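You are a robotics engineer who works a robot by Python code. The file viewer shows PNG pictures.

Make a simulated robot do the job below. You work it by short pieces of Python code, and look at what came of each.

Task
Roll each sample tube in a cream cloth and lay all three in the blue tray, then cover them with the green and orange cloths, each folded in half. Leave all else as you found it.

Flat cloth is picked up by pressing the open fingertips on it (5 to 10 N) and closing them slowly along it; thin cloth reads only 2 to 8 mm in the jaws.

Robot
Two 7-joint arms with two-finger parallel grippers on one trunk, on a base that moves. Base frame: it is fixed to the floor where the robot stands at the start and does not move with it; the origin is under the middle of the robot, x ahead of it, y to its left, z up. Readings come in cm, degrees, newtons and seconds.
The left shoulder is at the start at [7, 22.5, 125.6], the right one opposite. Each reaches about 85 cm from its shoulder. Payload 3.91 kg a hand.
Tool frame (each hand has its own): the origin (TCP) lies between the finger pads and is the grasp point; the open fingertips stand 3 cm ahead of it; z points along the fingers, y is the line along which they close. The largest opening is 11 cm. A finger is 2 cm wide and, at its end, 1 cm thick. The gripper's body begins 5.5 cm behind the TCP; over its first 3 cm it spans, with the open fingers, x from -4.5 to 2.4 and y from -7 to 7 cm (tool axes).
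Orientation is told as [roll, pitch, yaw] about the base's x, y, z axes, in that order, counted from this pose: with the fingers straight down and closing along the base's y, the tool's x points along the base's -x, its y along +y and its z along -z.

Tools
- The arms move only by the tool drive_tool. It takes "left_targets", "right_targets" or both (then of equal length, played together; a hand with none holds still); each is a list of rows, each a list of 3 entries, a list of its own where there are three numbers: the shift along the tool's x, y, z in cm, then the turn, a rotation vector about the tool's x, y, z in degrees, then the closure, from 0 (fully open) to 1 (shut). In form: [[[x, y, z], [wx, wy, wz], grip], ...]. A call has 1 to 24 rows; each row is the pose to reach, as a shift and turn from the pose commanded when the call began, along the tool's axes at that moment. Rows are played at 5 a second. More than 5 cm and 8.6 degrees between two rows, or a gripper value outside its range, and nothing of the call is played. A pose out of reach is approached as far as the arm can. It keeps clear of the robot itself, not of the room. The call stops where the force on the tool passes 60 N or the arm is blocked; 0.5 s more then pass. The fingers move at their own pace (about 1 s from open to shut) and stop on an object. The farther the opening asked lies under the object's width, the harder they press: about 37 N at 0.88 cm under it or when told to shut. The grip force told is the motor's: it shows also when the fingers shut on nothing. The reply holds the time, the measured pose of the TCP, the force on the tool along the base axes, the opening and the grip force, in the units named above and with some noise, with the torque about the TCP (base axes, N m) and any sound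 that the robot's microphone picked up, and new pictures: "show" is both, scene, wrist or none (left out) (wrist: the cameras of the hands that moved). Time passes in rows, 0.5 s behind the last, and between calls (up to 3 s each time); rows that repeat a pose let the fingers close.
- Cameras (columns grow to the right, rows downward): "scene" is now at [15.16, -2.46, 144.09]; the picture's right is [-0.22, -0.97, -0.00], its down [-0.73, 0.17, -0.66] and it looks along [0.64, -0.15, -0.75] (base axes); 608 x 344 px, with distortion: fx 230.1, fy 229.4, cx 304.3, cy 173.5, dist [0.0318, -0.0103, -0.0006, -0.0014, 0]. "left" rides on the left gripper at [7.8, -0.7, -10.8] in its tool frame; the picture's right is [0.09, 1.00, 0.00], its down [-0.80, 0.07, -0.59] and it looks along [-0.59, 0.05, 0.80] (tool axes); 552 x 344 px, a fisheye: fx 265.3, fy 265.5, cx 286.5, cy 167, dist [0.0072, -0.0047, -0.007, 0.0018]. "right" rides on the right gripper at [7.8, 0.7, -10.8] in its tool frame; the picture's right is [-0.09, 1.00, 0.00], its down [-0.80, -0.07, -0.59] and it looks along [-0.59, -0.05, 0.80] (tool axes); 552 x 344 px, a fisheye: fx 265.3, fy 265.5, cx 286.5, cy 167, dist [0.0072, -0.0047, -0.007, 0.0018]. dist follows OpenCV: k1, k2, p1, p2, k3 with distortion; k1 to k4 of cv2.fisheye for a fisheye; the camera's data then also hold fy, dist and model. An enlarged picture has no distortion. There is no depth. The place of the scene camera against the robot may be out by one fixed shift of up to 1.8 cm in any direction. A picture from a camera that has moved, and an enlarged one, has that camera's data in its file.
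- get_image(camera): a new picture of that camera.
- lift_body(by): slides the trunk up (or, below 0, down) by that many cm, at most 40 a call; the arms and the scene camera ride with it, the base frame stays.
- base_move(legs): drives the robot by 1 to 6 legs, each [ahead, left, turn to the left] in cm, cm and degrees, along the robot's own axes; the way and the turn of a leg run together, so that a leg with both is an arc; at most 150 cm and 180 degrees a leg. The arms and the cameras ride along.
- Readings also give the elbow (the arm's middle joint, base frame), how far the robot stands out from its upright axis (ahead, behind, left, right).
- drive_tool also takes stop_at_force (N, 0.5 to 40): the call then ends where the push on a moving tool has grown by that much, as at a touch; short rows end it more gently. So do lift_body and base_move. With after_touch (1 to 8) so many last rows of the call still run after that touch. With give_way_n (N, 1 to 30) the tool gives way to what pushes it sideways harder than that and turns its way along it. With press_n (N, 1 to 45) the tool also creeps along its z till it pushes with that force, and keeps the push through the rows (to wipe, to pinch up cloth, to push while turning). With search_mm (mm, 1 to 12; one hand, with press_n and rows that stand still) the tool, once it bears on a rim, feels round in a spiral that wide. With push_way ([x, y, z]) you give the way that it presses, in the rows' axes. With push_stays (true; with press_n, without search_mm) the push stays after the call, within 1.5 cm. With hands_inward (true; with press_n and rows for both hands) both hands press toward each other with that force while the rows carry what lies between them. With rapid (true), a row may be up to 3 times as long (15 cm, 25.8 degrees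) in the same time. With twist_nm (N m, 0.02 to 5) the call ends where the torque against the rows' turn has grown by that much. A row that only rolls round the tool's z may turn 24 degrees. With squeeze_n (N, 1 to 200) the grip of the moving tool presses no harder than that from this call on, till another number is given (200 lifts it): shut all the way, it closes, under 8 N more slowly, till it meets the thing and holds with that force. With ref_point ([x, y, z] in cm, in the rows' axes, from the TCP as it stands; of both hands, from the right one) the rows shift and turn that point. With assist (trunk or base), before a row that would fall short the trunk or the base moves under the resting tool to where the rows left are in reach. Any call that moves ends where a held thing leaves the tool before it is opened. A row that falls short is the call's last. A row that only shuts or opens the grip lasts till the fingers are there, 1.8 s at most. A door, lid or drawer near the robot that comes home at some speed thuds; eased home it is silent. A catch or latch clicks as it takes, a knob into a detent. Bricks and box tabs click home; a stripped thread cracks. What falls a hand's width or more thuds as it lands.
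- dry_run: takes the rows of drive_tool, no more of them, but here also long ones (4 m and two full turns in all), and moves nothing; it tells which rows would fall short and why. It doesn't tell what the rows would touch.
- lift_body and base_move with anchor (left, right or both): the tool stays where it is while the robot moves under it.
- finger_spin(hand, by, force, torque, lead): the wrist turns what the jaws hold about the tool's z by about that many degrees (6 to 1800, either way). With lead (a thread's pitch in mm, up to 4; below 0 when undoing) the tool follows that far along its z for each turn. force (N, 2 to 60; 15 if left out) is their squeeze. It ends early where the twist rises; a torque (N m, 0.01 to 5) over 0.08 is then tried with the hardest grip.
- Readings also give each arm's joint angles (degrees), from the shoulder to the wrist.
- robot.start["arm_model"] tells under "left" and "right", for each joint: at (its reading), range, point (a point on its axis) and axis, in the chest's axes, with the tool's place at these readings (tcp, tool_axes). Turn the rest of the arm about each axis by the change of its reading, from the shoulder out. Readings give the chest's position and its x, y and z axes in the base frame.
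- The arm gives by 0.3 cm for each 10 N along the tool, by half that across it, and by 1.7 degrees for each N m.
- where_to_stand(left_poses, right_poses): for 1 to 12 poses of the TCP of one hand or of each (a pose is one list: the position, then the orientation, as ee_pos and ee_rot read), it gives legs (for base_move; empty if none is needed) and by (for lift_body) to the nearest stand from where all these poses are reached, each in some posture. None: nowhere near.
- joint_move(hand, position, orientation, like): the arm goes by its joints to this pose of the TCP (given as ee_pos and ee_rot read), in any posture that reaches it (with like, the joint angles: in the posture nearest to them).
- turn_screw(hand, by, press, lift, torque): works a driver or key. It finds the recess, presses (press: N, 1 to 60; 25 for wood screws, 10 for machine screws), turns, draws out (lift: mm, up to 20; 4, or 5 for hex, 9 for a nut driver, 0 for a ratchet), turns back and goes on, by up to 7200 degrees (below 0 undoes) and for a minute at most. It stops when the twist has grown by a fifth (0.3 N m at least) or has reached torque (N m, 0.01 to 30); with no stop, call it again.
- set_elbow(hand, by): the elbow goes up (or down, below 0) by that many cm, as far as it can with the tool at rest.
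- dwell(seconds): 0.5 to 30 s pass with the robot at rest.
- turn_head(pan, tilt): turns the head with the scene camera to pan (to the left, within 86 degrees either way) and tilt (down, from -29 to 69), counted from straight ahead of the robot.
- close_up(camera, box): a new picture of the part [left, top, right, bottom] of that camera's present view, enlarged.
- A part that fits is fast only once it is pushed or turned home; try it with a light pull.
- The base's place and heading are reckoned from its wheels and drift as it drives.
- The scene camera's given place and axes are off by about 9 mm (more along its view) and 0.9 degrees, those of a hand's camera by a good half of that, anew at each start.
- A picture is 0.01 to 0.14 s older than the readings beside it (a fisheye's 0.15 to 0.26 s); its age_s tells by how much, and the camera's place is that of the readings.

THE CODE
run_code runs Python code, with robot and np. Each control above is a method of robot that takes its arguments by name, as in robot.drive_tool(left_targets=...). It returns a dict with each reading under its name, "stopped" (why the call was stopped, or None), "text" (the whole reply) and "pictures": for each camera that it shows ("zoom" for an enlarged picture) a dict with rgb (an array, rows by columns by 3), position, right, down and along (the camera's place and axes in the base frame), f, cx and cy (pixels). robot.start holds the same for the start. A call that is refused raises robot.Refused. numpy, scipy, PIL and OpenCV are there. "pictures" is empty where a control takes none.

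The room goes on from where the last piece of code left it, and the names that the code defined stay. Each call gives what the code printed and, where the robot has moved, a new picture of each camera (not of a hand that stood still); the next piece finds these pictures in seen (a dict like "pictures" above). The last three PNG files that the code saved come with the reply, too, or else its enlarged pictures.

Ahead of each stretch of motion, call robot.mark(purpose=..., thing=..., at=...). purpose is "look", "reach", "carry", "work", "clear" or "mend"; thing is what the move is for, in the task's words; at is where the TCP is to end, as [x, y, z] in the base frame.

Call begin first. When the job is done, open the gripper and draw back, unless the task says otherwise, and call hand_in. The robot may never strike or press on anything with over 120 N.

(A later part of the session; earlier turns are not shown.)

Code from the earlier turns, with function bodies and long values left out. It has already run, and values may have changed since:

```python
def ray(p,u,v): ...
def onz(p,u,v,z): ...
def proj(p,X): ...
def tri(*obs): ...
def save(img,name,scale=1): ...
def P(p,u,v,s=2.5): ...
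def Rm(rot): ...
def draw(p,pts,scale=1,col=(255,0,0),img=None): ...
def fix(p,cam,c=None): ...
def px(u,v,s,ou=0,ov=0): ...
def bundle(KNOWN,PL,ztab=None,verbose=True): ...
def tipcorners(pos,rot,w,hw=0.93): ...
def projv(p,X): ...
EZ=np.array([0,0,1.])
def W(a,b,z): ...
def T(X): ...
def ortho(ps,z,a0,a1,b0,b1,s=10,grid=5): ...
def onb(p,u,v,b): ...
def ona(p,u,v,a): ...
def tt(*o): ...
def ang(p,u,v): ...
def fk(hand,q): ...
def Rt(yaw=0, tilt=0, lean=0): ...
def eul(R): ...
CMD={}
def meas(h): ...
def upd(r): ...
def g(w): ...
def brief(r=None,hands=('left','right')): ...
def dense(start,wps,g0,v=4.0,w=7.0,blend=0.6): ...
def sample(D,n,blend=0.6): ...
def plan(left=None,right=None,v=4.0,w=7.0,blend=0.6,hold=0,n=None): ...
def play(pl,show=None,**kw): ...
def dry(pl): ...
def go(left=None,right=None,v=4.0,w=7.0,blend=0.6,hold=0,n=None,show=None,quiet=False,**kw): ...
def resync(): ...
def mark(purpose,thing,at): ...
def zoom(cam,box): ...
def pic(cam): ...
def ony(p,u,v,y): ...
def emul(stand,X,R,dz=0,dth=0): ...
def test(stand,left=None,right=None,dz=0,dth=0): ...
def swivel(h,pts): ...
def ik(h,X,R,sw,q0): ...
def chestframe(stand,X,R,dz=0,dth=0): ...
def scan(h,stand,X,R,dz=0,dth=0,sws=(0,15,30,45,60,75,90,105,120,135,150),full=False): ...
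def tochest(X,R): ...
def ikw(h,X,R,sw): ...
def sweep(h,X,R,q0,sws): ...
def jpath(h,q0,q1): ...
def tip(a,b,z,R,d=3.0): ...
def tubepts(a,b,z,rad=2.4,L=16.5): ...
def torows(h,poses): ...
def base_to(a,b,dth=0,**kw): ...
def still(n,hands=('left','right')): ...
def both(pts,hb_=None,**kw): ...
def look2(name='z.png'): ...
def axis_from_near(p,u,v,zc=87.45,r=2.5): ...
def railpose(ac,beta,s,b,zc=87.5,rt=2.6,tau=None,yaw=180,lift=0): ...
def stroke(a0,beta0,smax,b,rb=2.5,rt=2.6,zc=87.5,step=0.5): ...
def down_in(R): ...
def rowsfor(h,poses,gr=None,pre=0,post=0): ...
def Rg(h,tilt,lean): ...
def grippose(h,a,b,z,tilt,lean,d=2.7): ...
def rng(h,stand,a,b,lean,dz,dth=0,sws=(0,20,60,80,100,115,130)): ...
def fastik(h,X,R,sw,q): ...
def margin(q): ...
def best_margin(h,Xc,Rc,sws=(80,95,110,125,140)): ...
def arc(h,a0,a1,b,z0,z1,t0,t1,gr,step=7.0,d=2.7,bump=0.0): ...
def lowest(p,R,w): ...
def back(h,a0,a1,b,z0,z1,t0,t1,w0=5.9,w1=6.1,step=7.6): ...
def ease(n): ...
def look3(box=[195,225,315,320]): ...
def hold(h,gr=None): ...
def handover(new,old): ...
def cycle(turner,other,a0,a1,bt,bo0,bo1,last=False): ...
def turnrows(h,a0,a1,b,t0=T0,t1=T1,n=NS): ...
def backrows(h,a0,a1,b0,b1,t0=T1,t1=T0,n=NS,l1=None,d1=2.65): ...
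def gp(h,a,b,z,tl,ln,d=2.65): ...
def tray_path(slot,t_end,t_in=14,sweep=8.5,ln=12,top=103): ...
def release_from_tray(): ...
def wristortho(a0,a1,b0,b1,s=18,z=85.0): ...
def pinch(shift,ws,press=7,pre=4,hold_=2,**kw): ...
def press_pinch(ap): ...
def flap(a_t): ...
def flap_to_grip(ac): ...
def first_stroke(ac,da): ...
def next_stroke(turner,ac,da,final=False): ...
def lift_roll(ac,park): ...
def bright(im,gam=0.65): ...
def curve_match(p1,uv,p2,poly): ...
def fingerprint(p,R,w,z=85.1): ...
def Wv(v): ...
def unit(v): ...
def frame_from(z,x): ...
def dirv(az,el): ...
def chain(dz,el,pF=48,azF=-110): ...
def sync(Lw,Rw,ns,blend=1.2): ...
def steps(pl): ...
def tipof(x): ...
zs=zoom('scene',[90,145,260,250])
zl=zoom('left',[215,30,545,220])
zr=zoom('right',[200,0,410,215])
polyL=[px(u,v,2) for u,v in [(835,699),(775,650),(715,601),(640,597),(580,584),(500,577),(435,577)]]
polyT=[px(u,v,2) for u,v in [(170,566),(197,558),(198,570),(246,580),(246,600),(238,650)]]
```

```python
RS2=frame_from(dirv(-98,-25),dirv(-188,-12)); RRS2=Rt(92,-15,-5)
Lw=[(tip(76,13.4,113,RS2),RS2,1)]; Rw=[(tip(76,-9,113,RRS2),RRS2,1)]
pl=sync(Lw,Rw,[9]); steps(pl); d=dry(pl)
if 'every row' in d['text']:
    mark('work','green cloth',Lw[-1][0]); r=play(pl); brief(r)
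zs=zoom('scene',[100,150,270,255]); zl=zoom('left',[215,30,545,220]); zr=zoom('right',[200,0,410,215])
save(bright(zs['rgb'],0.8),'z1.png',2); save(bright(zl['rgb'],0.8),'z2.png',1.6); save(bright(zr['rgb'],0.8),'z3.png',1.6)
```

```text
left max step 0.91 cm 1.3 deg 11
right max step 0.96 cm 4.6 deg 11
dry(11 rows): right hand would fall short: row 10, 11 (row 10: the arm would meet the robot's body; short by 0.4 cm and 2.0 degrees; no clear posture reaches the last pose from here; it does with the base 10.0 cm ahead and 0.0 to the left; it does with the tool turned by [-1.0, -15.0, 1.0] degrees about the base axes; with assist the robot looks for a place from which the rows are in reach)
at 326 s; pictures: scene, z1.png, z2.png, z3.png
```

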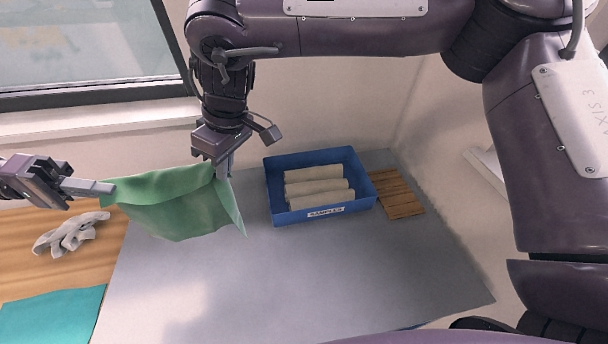

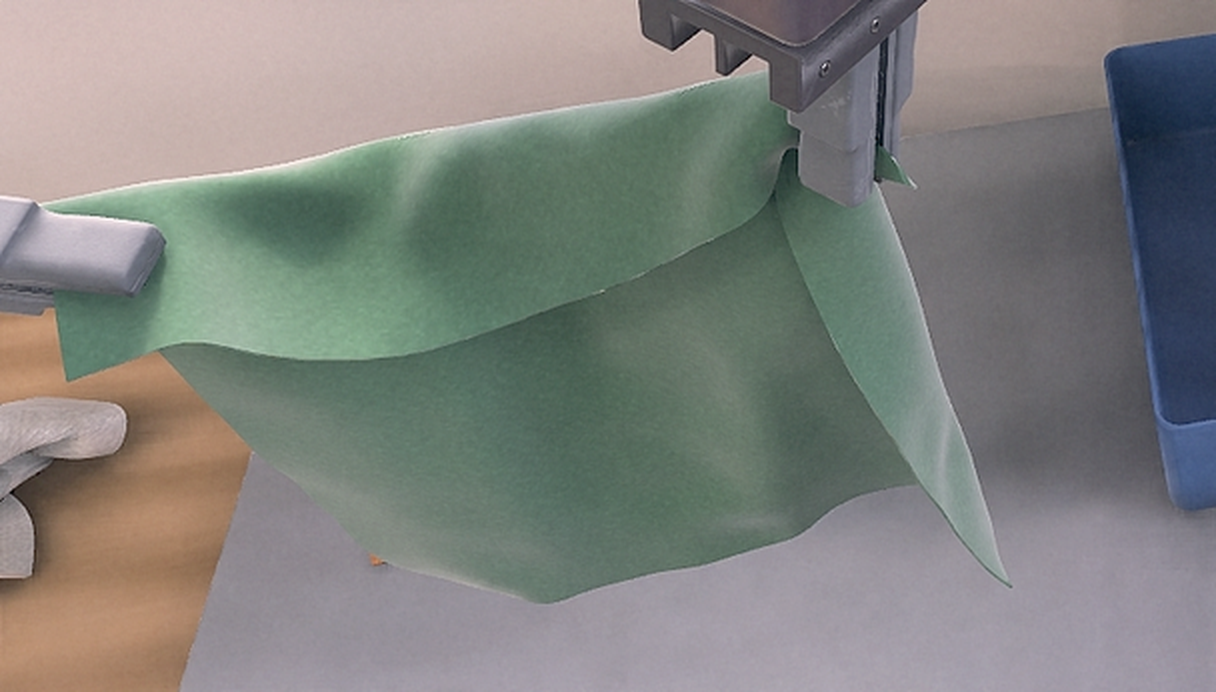

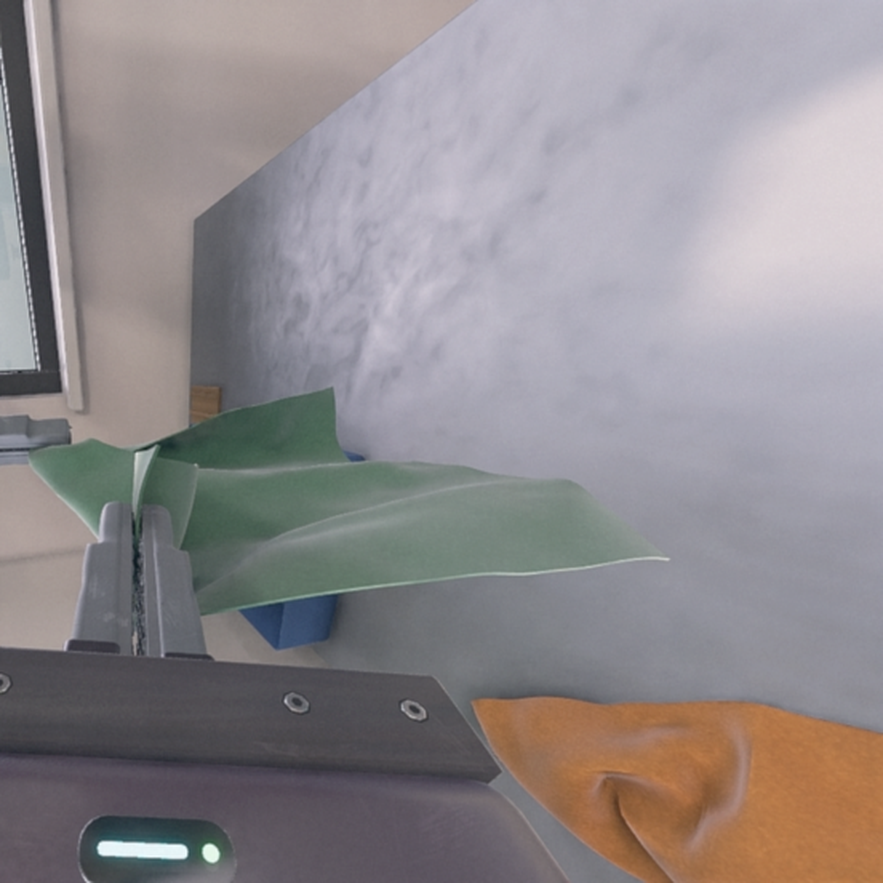

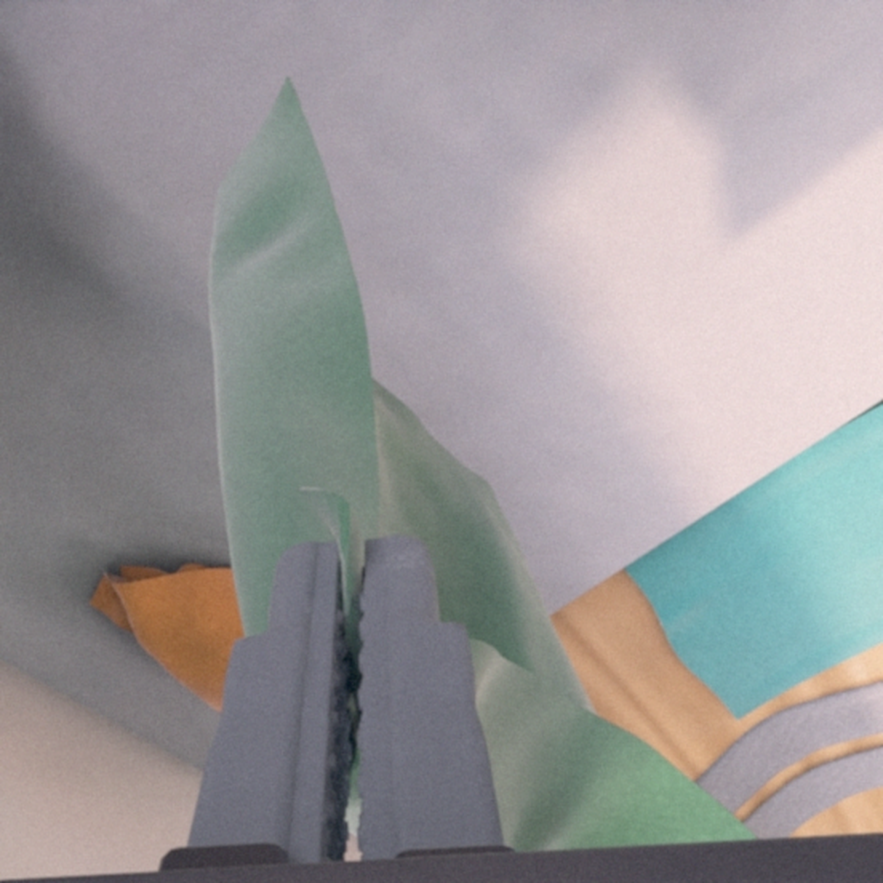

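```python
RF=frame_from(dirv(-105,-50),dirv(-195,0))
for yw,ti,le in ((95,-10,5),(95,0,0),(100,0,5),(95,-10,10),(95,-15,15)):
    RRS2=Rt(yw,ti,le); RRF=Rt(75,0,8)
    Lw=[(tip(76,13.4,113,RS2),RS2,1),(tip(76,13.4,108,RS2),RS2,1),(tip(64,13.4,93,RF),RF,1),(tip(52,13.4,86.3,RF),RF,1)]
    Rw=[(tip(76,-9,113,RRS2),RRS2,1),(tip(76,-9,108,RRS2),RRS2,1),(tip(64,-9,93,RRF),RRF,1),(tip(52,-9,86,RRF),RRF,1)]
    print(yw,ti,le); d=dry(sync(Lw,Rw,[9,3,6,4]))
```

```text
95 -10 5
dry(24 rows): every row is in reach
95 0 0
dry(24 rows): every row is in reach
100 0 5
dry(24 rows): every row is in reach
95 -10 10
dry(24 rows): every row is in reach
95 -15 15
dry(24 rows): every row is in reach
at 326 s; pictures: scene
```

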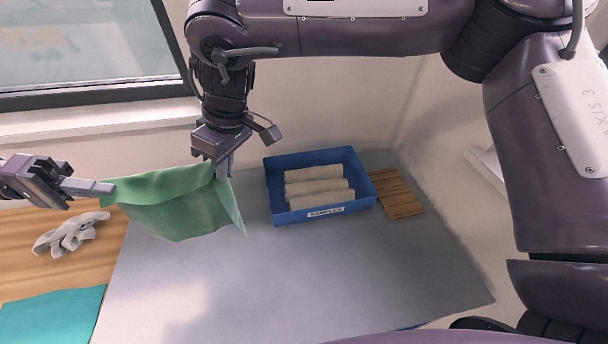

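```python
RRS2=Rt(97,-7,3)
Lw=[(tip(76,13.4,113,RS2),RS2,1)]; Rw=[(tip(76,-9,113,RRS2),RRS2,1)]
pl=sync(Lw,Rw,[9]); steps(pl); d=dry(pl)
if 'every row' in d['text']:
    mark('work','green cloth',Lw[-1][0]); r=play(pl); brief(r)
zs=zoom('scene',[100,150,270,255]); zl=zoom('left',[215,30,545,220]); zr=zoom('right',[200,0,410,215])
save(bright(zs['rgb'],0.8),'z1.png',2); save(bright(zl['rgb'],0.8),'z2.png',1.6); save(bright(zr['rgb'],0.8),'z3.png',1.6)
```

```text
left max step 0.91 cm 1.3 deg 11
right max step 0.94 cm 4.7 deg 11
dry(11 rows): every row is in reach
t 328.9 stopped: None
  left T [ 76.43  16.15 114.24] rot [-64.6, -9.7, -19.6] F [ 0.04 -1.2   3.3 ] w 0.18 gf 37.3 elb [ 50.2   31.67 139.1 ] q [98.1, 57.8, -120.9, 66.4, -62.8, 78.1, 86.2]
  right T [ 76.42  -9.19 115.76] rot [6.7, -3.8, 89.8] F [ 0.4   0.85 -0.7 ] w 0.26 gf 26.9 elb [ 60.49 -33.47 148.9 ] q [114.1, -4.9, -119.0, 70.5, -66.6, 40.1, 69.8]
  > left joints allow a turn about the tool's z of: [300.0, -100.0]
  > right joints allow a turn about the tool's z of: [110.0, -270.0]
at 330 s; pictures: scene, right, left, z1.png, z2.png, z3.png
```

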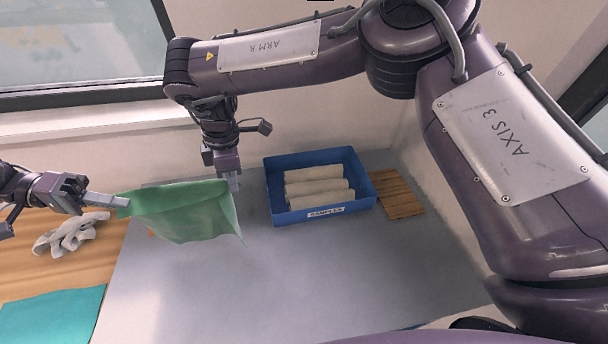

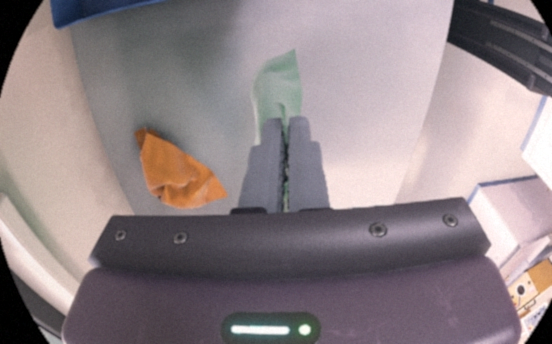

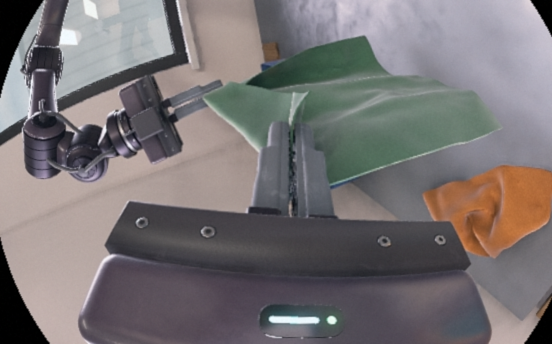

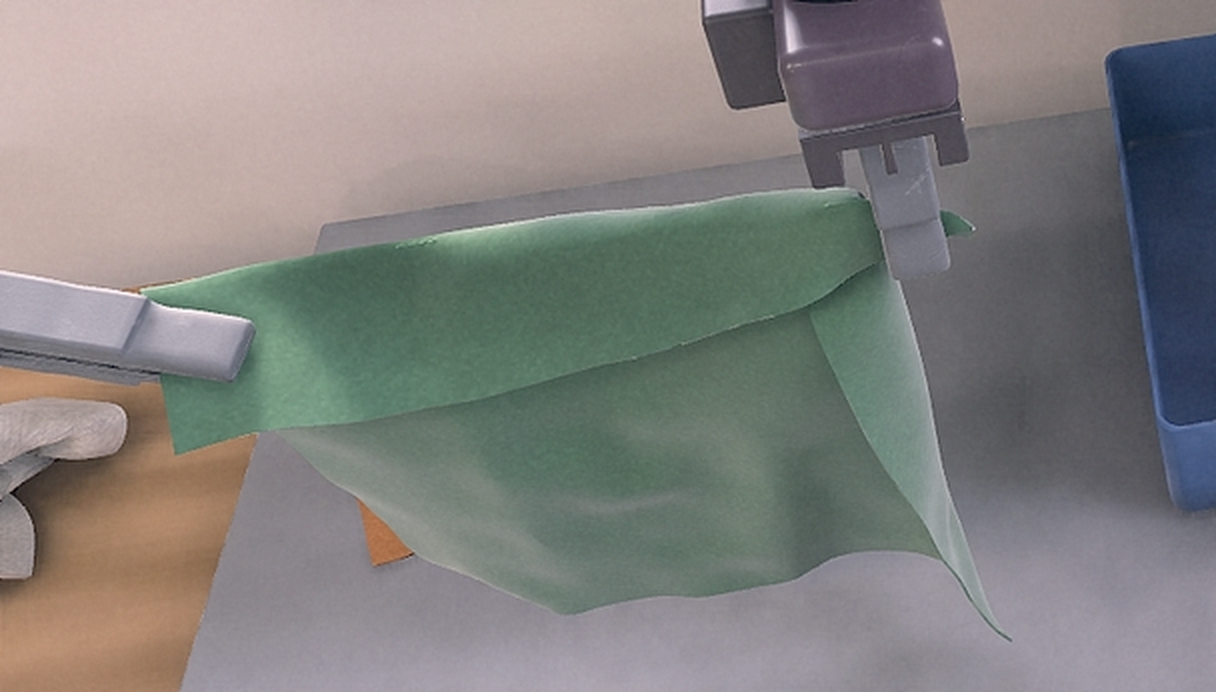

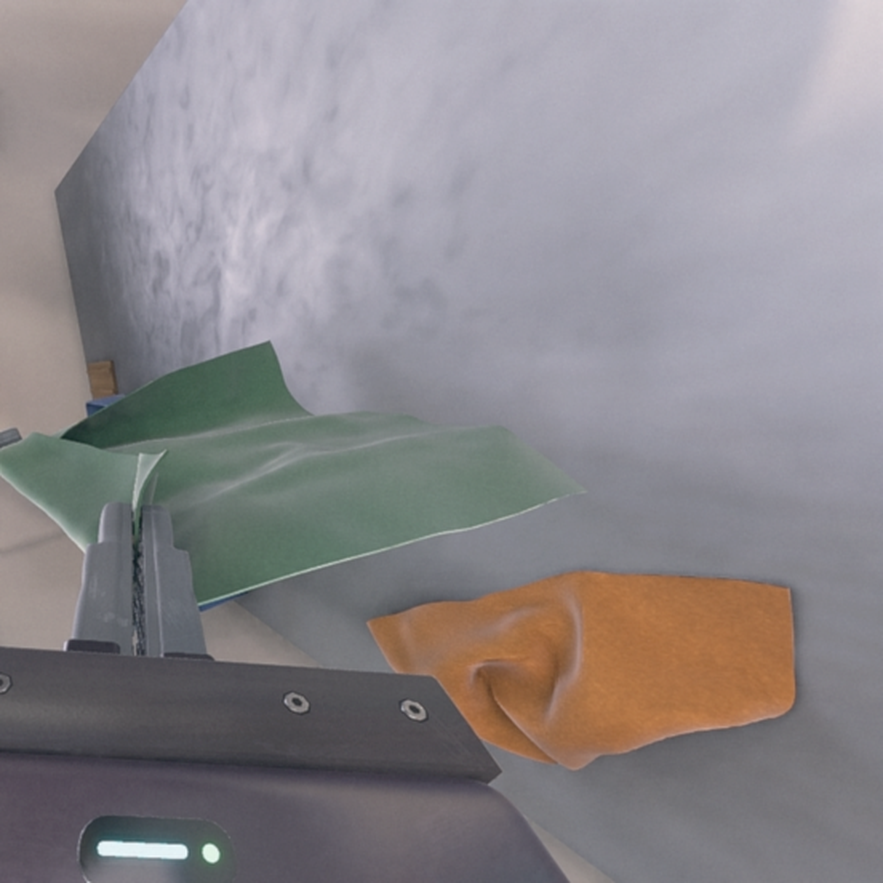

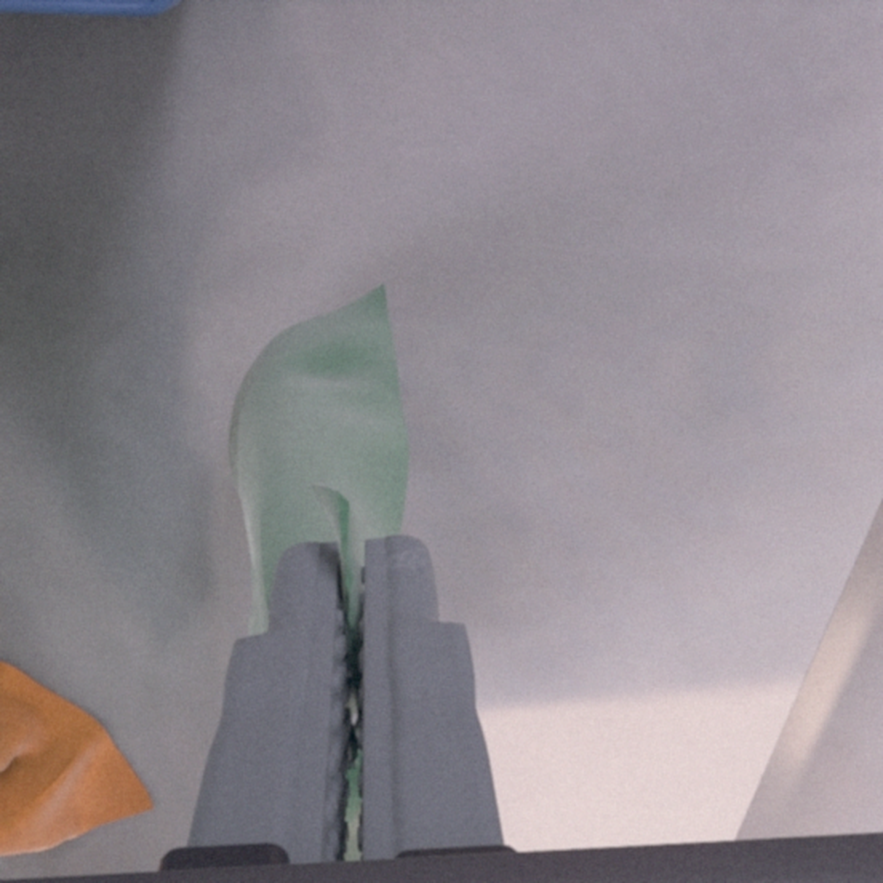

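```python
print('Kb',tt((zs,*px(1011,640,2)),(zl,*px(270,342,1.6)),(zr,*px(384,285,1.6))))
print('Kd',tt((zs,*px(420,560,2)),(zl,*px(586,492,1.6))))
print('bump',tt((zs,*px(570,614,2)),(zl,*px(503,428,1.6))))
print('Ka',tt((zs,*px(175,454,2)),(zl,*px(138,455,1.6))))
polyL=[px(u,v,1.6) for u,v in [(503,428),(450,425),(410,415),(360,411),(315,415),(295,400),(280,375),(270,342)]]
for u,v in [(700,597),(795,578),(850,555),(900,552),(940,562),(975,605)]:
    print((u,v),curve_match(zs,px(u,v,2),zl,polyL))
polyE=[px(u,v,1.6) for u,v in [(270,342),(190,365),(130,390),(90,415),(62,438)]]
for u,v in [(900,495),(860,440),(830,370),(812,310)]:
    print('edge',(u,v),curve_match(zs,px(u,v,2),zl,polyE))
for nm,u,v in (('o1',790,587),('o2',367,622),('o3',583,572),('o4',795,712)): print(nm,T(onz(zl,*px(u,v,1.6),85.2)))
```

```text
Kb (array([72.06, -8.  , 88.75]), [0.21, 0.13, 0.18])
Kd (array([79.63, 17.63, 91.95]), [0.14, 0.14])
bump (array([77.64, 12.05, 88.68]), [0.18, 0.18])
Ka (array([ 72.89,  14.87, 112.86]), [0.32, 0.32])
(700, 597) (array([78.73,  7.26, 85.62]), 0.0)
(795, 578) (array([73.76,  0.12, 94.81]), 0.01)
(850, 555) (array([75.91, -1.51, 92.03]), 0.0)
(900, 552) (array([76.71, -3.32, 90.01]), 0.01)
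(940, 562) (array([76.27, -4.99, 89.13]), 0.01)
(975, 605) (array([73.54, -6.59, 89.48]), 0.01)
edge (900, 495) (array([ 72.9 ,  -5.79, 101.51]), 0.01)
edge (860, 440) (array([ 73.45,  -5.06, 105.08]), 0.07)
edge (830, 370) (array([ 74.52,  -4.78, 108.52]), 0.05)
edge (812, 310) (array([ 75.57,  -4.7 , 110.73]), 0.33)
o1 [84.61 23.29 85.2 ]
o2 [98.87  2.55 85.2 ]
o3 [86.81 16.47 85.2 ]
o4 [90.67 25.55 85.2 ]
at 330 s; pictures: none, as the robot has not moved
```

```python
RF=frame_from(dirv(-105,-50),dirv(-195,0))
RS3=frame_from(dirv(-100,-32),dirv(-190,-8))
for bb in (-4,-2):
    RRS3=Rt(90,-5,5); RRF=Rt(58,0,8)
    Lw=[(tip(75.5,13.8,109,RS2),RS2,1),(tip(72,bb+22.4,106,RS3),RS3,1),(tip(62,bb+22.4,95,RF),RF,1),(tip(52,bb+22.4,86.3,RF),RF,1)]
    Rw=[(tip(75.5,-8.6,109,RRS2),RRS2,1),(tip(72,bb,106,RRS3),RRS3,1),(tip(62,bb,95,RRF),RRF,1),(tip(52,bb,86,RRF),RRF,1)]
    print(bb); d=dry(sync(Lw,Rw,[3,5,8,6]))
```

```text
-4
dry(24 rows): every row is in reach
-2
dry(24 rows): every row is in reach
at 330 s; pictures: scene
```

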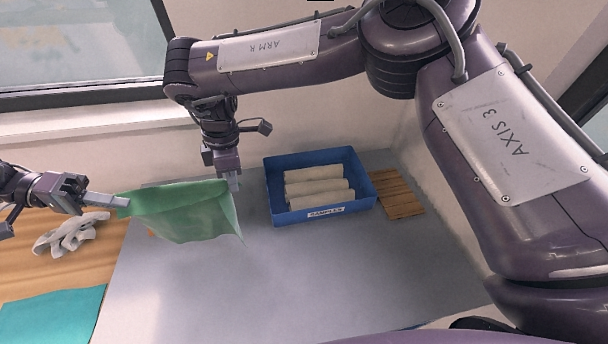

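```python
bb=-3.5
RS3=frame_from(dirv(-100,-32),dirv(-190,-8)); RS4=frame_from(dirv(-102,-38),dirv(-192,-4)); RRS3=Rt(88,-5,5); RRS4=Rt(72,-8,6)
Lw=[(tip(75.5,14.0,108.8,RS2),RS2,1),(tip(72,bb+21.6,105,RS3),RS3,1),(tip(66.5,bb+22.5,100,RS4),RS4,1)]
Rw=[(tip(75.5,-8.4,108.8,RRS2),RRS2,1),(tip(72,bb-0.8,105,RRS3),RRS3,1),(tip(66.5,bb,100,RRS4),RRS4,1)]
pl=sync(Lw,Rw,[3,5,5],blend=1.0); steps(pl); d=dry(pl)
if 'every row' in d['text']:
    mark('work','green cloth',Lw[-1][0]); r=play(pl); brief(r)
zs=zoom('scene',[80,175,260,290]); zl=pic('left'); zr=pic('right')
save(bright(zs['rgb'],0.8),'z1.png',2); save(bright(zl['rgb'],0.8),'z2.png',2); save(bright(zr['rgb'],0.8),'z3.png',2)
```

```text
left max step 1.43 cm 1.5 deg 15
right max step 1.45 cm 3.2 deg 15
dry(15 rows): every row is in reach
t 333.3 stopped: None
  left T [ 67.04  21.38 101.79] rot [-52.2, -2.6, -20.9] F [ 0.49 -0.75  0.4 ] w 0.18 gf 37.3 elb [ 45.98  34.18 136.5 ] q [90.2, 67.1, -125.1, 74.3, -59.7, 61.0, 82.0]
  right T [ 66.87  -3.85 102.75] rot [9.2, -3.3, 65.2] F [ 1.5   0.08 -1.5 ] w 0.26 gf 27.0 elb [ 62.53 -32.83 139.8 ] q [95.7, -6.1, -113.8, 80.1, -60.9, 17.4, 106.2]
  > left joints allow a turn about the tool's z of: [260.0, -100.0]
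  > right joints allow a turn about the tool's z of: [80.0, -140.0]
at 334 s; pictures: scene, right, left, z1.png, z2.png, z3.png
```

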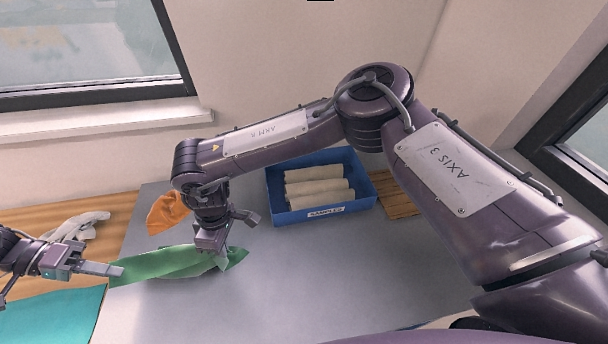

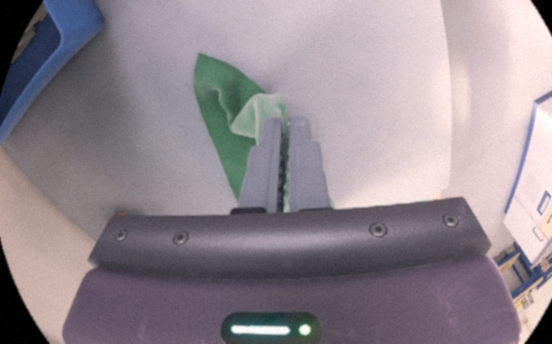

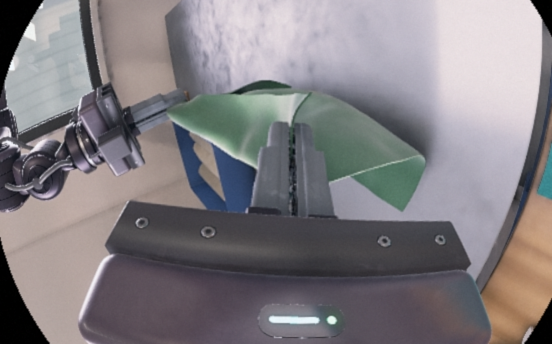

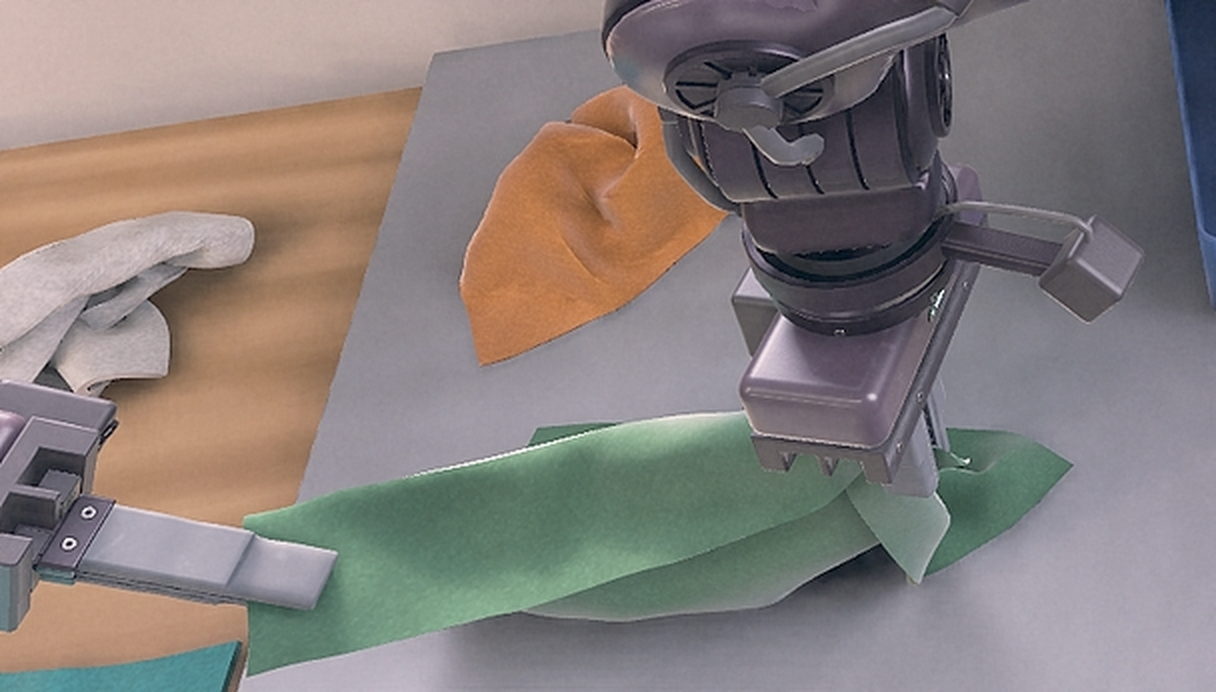

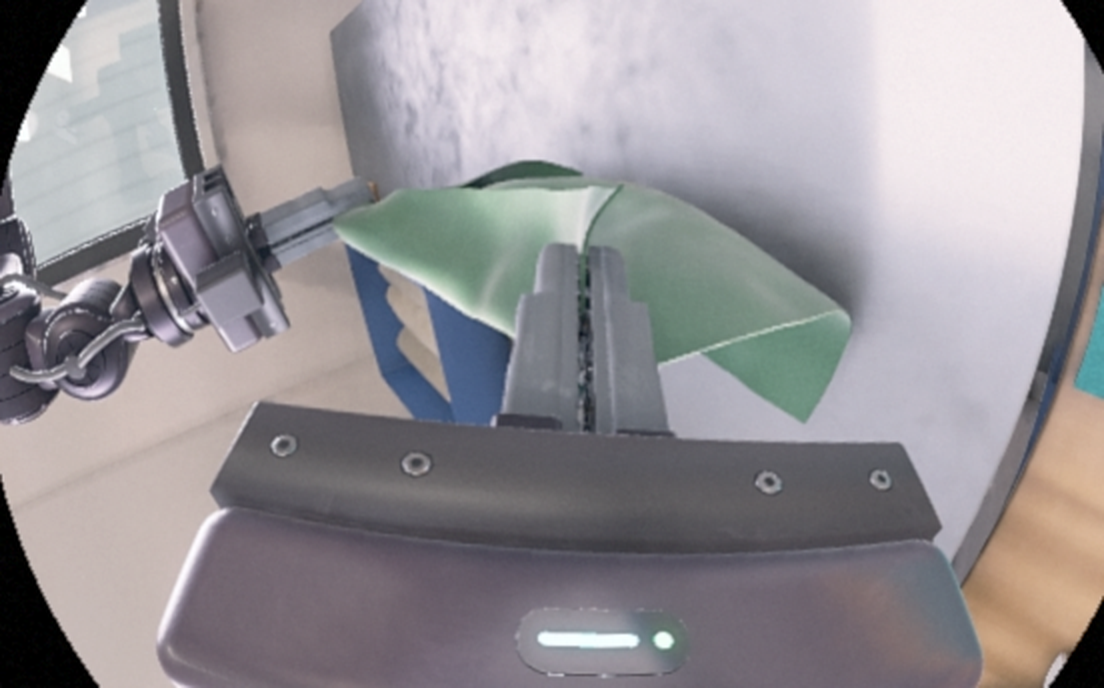

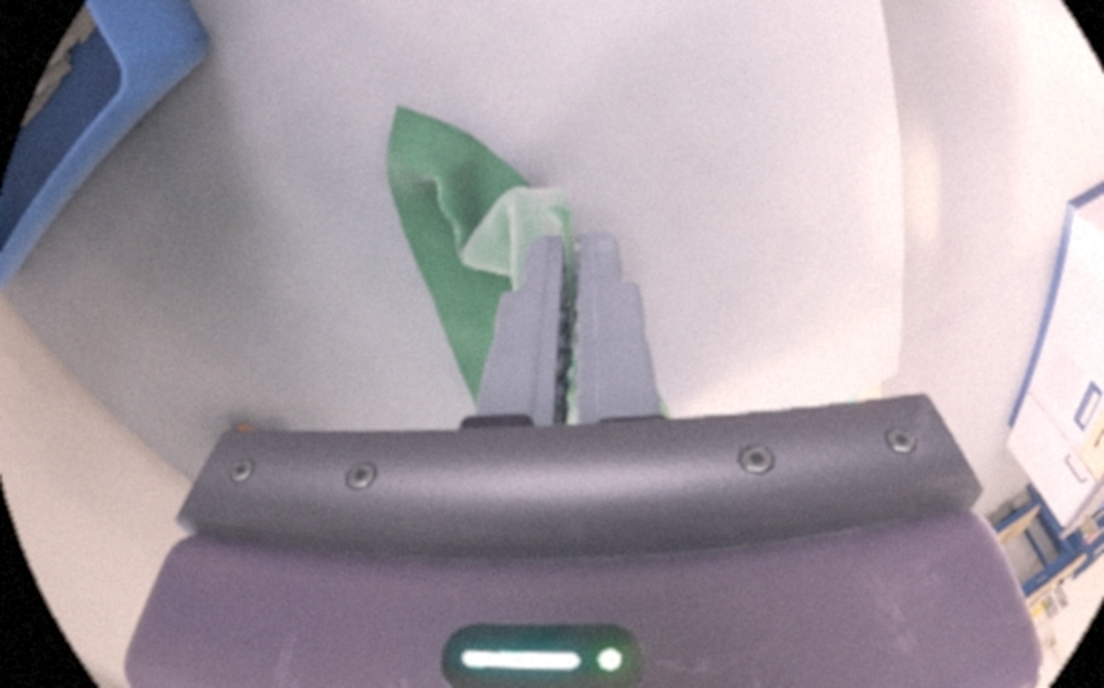

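```python
RF=frame_from(dirv(-105,-48),dirv(-195,0)); RRF=Rt(52,0,5); RS5=frame_from(dirv(-104,-44),dirv(-194,0)); RRS5=Rt(60,-8,5)
Lw=[(tip(57,bb+22.7,93,RS5),RS5,1),(tip(51,bb+22.8,87.0,RF),RF,1)]
Rw=[(tip(57,bb,93,RRS5),RRS5,1),(tip(51,bb,87.0,RRF),RRF,1)]
pl=sync(Lw,Rw,[7,6],blend=1.0); steps(pl); d=dry(pl)
if 'every row' in d['text']:
    mark('work','green cloth',Lw[-1][0]); r=play(pl); brief(r)
zs=zoom('scene',[70,205,290,343]); zl=pic('left'); zr=pic('right')
save(bright(zs['rgb'],0.8),'z1.png',2); save(bright(zl['rgb'],0.9),'z2.png',2); save(bright(zr['rgb'],0.9),'z3.png',2)
```

```text
left max step 1.64 cm 0.9 deg 15
right max step 1.66 cm 1.9 deg 15
dry(15 rows): every row is in reach
t 337.0 stopped: None
  left T [51.5  21.28 89.2 ] rot [-42.0, 0.2, -21.6] F [ 2.12 -1.76  1.8 ] w 0.18 gf 37.0 elb [ 38.66  36.43 134.2 ] q [70.6, 80.2, -125.2, 91.4, -39.9, 37.3, 83.9]
  right T [50.99 -3.84 89.69] rot [3.1, -3.7, 44.9] F [ 0.37  0.25 -0.5 ] w 0.26 gf 26.9 elb [ 60.47 -30.76 127.8 ] q [72.5, -10.3, -118.5, 91.7, -60.1, -19.0, 139.1]
  > left joints allow a turn about the tool's z of: [260.0, -90.0]
  > right joints allow a turn about the tool's z of: [50.0, -80.0]
at 337 s; pictures: scene, right, left, z1.png, z2.png, z3.png
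```

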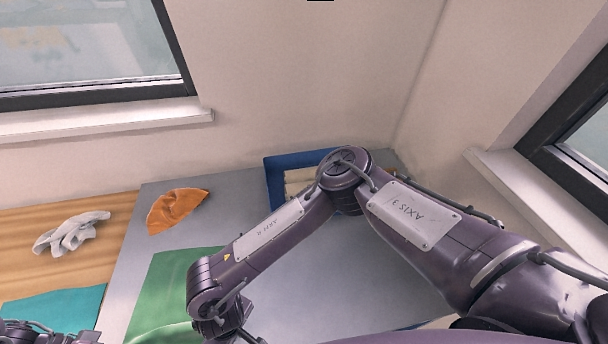

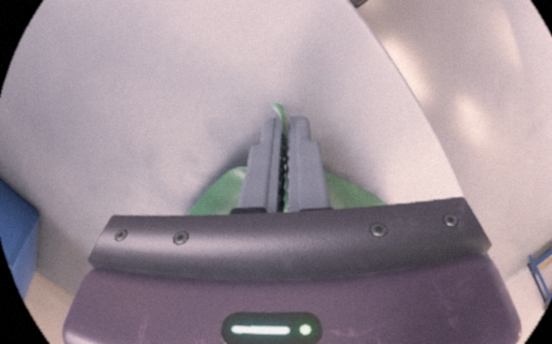

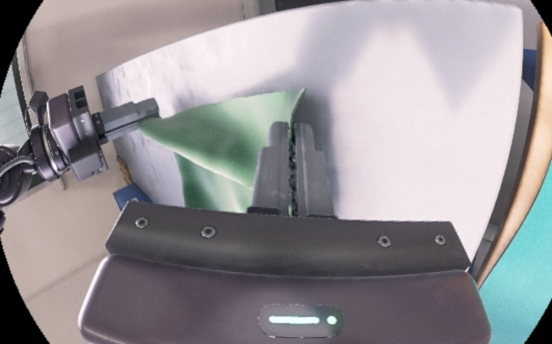

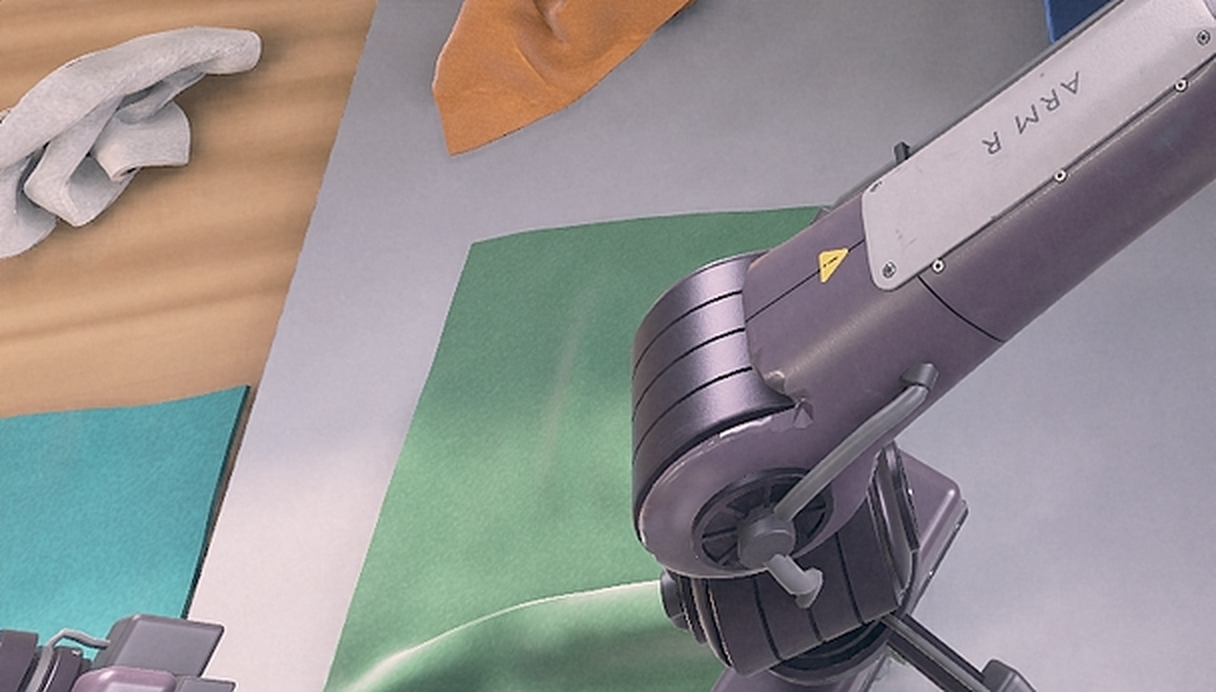

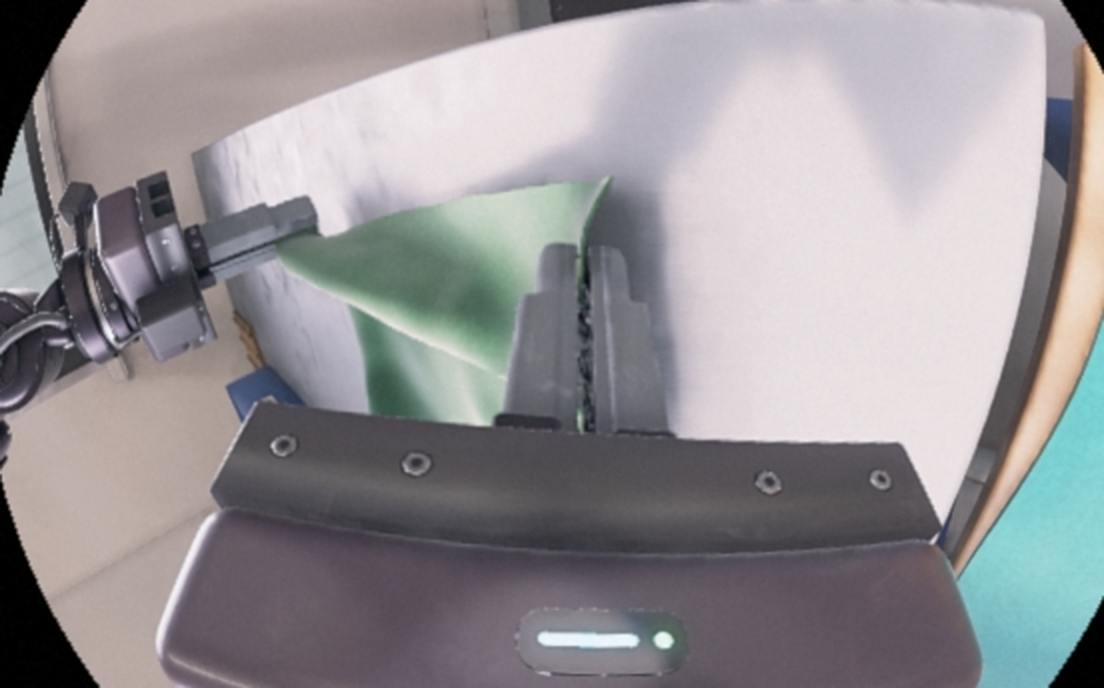

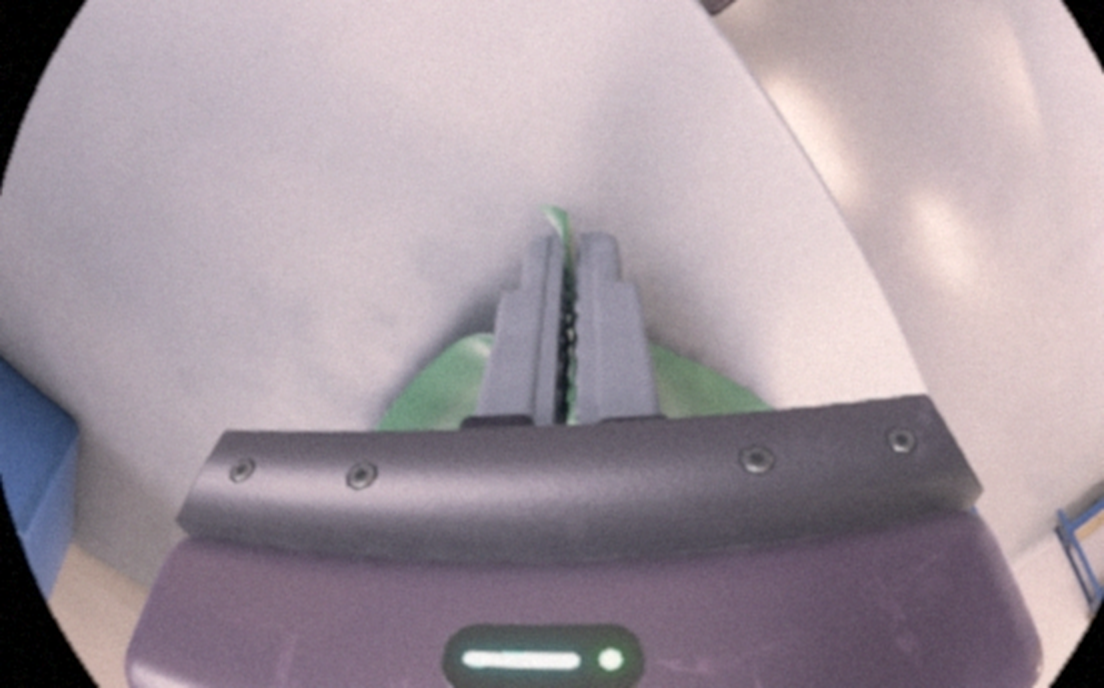

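```python
RRF0=Rt(52,0,0)
pL=tip(50.6,bb+22.8,86.9,RF); pRr=tip(50.3,bb-0.5,85.45,RRF0)
mark('clear','green cloth',tip(62,25,99,Rt(-90,0,-20)))
pl=sync([(pL,RF,1)],[(pRr,RRF0,1)],[2]); r=play(pl); brief(r)
r=play({'left':[(pL,RF,g(1.0)),(pL,RF,g(1.8)),(pL,RF,g(1.8)),(pL,RF,g(1.8))],'right':[(pRr,RRF0,g(w)) for w in (1.2,2.4,3.6,4.5)]}); brief(r)
RLa=Rt(-90,0,-20); RRa=Rt(90,0,20)
Lw=[(pL+Wv([0.8,4.5,0.8]),RF,g(1.8)),(tip(56,26,93,Rt(-50,0,-35)),Rt(-50,0,-35),g(3)),(tip(62,25,99,RLa),RLa,g(4))]
Rw=[(pRr+EZ*4,RRF0,g(4.5)),(tip(55,-8,94,Rt(68,0,8)),Rt(68,0,8),g(4)),(tip(62,-10,99,RRa),RRa,g(4))]
pl=sync(Lw,Rw,[4,5,7],blend=1.0); steps(pl); d=dry(pl)
if 'every row' in d['text']:
    r=play(pl); brief(r)
    r=robot.turn_head(pan=8,tilt=60); upd(r)
s=pic('scene'); save(s['rgb'],'s.png',2)
```

```text
t 338.1 stopped: None
  left T [51.14 21.3  89.04] rot [-42.1, 0.2, -21.6] F [ 1.05 -2.09  0.3 ] w 0.18 gf 36.4 elb [ 38.56  36.42 134.2 ] q [70.3, 80.5, -125.4, 91.6, -39.5, 37.1, 83.7]
  right T [50.34 -4.06 88.22] rot [-0.2, 0.0, 45.2] F [ 1.22 -0.06 -0.7 ] w 0.26 gf 26.8 elb [ 59.17 -29.2  125.8 ] q [67.7, -13.3, -117.5, 85.8, -66.5, -20.3, 138.3]
  > left joints allow a turn about the tool's z of: [260.0, -90.0]
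  > right joints allow a turn about the tool's z of: [50.0, -60.0]
t 345.2 stopped: None
  left T [51.14 21.28 89.07] rot [-42.2, 0.3, -21.6] F [ 0.38 -3.18  1.  ] w 1.78 gf 0.0 elb [ 38.56  36.42 134.2 ] q [70.2, 80.4, -125.3, 91.5, -39.6, 37.3, 83.7]
  right T [50.28 -4.07 88.19] rot [0.1, 0.0, 45.3] F [ 0.27  0.23 -0.8 ] w 4.55 gf 0.0 elb [ 59.19 -29.3  125.7 ] q [67.7, -13.1, -117.4, 85.9, -66.2, -20.2, 138.1]
  > left joints allow a turn about the tool's z of: [260.0, -90.0]
  > right joints allow a turn about the tool's z of: [50.0, -60.0]
left max step 1.40 cm 7.8 deg 18
right max step 1.55 cm 3.5 deg 18
dry(18 rows): every row is in reach
t 349.2 stopped: None
  left T [ 62.08  26.08 101.84] rot [0.0, -19.8, -97.0] F [-0.55 -1.27  0.4 ] w 4.0 gf 0.1 elb [ 34.54  37.15 136.6 ] q [88.6, 90.2, -107.7, 102.7, -67.1, 15.2, 11.9]
  right T [ 62.06 -11.15 101.62] rot [-0.1, -19.8, 83.2] F [-0.22  0.17 -1.  ] w 3.92 gf 0.0 elb [ 61.53 -47.25 136.3 ] q [89.5, 21.8, -110.9, 112.0, -50.4, -7.7, 86.2]
  > left joints allow a turn about the tool's z of: [180.0, -160.0]
  > right joints allow a turn about the tool's z of: [100.0, -280.0]
at 350 s; pictures: scene, right, left, s.png
```

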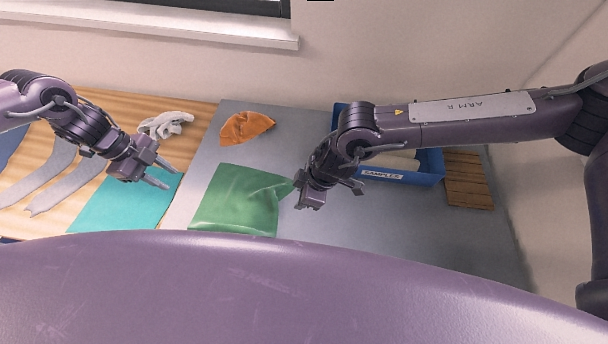

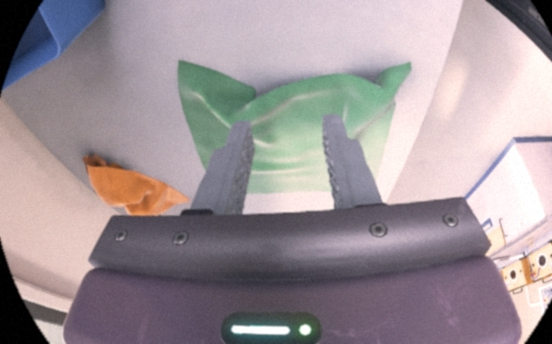

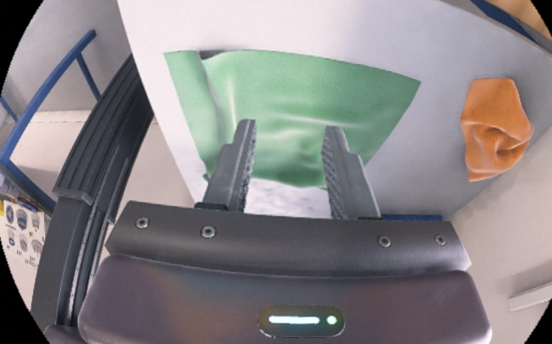

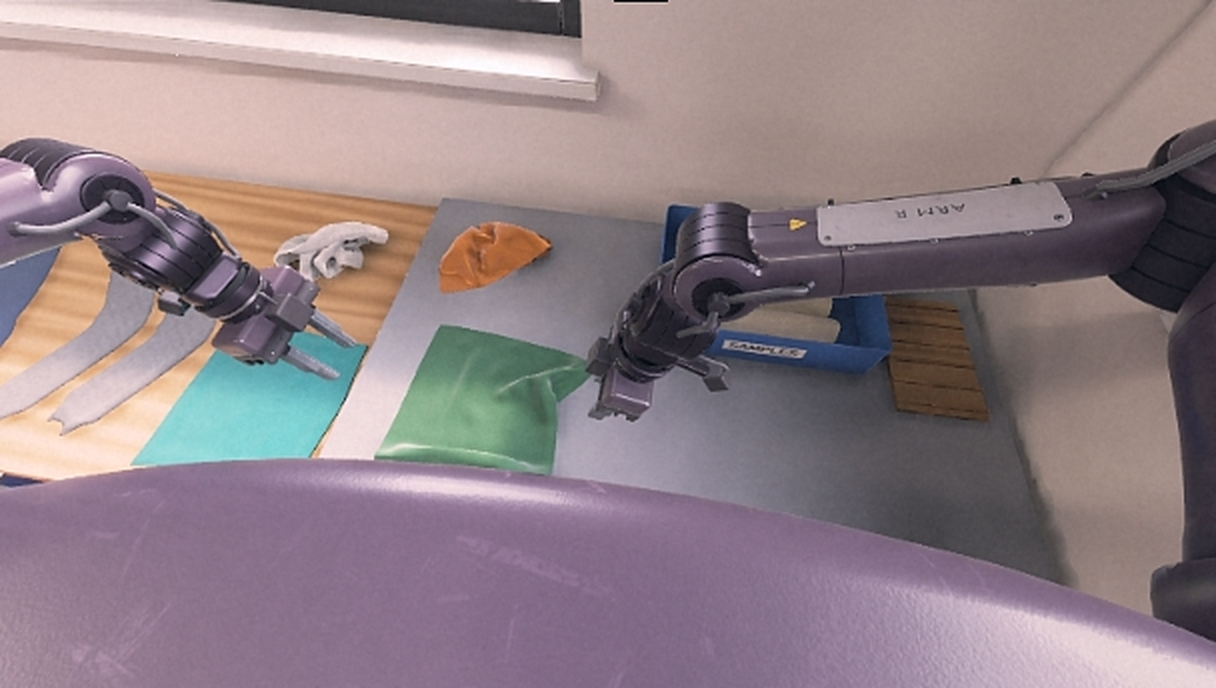

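```python
zs=zoom('scene',[175,150,315,245]); zl=zoom('left',[150,30,430,210]); zr=zoom('right',[160,30,430,210])
save(bright(zs['rgb'],0.9),'z1.png',2); save(zl['rgb'],'z2.png',2); save(zr['rgb'],'z3.png',2)
```

```text
at 350 s; pictures: z1.png, z2.png, z3.png
```

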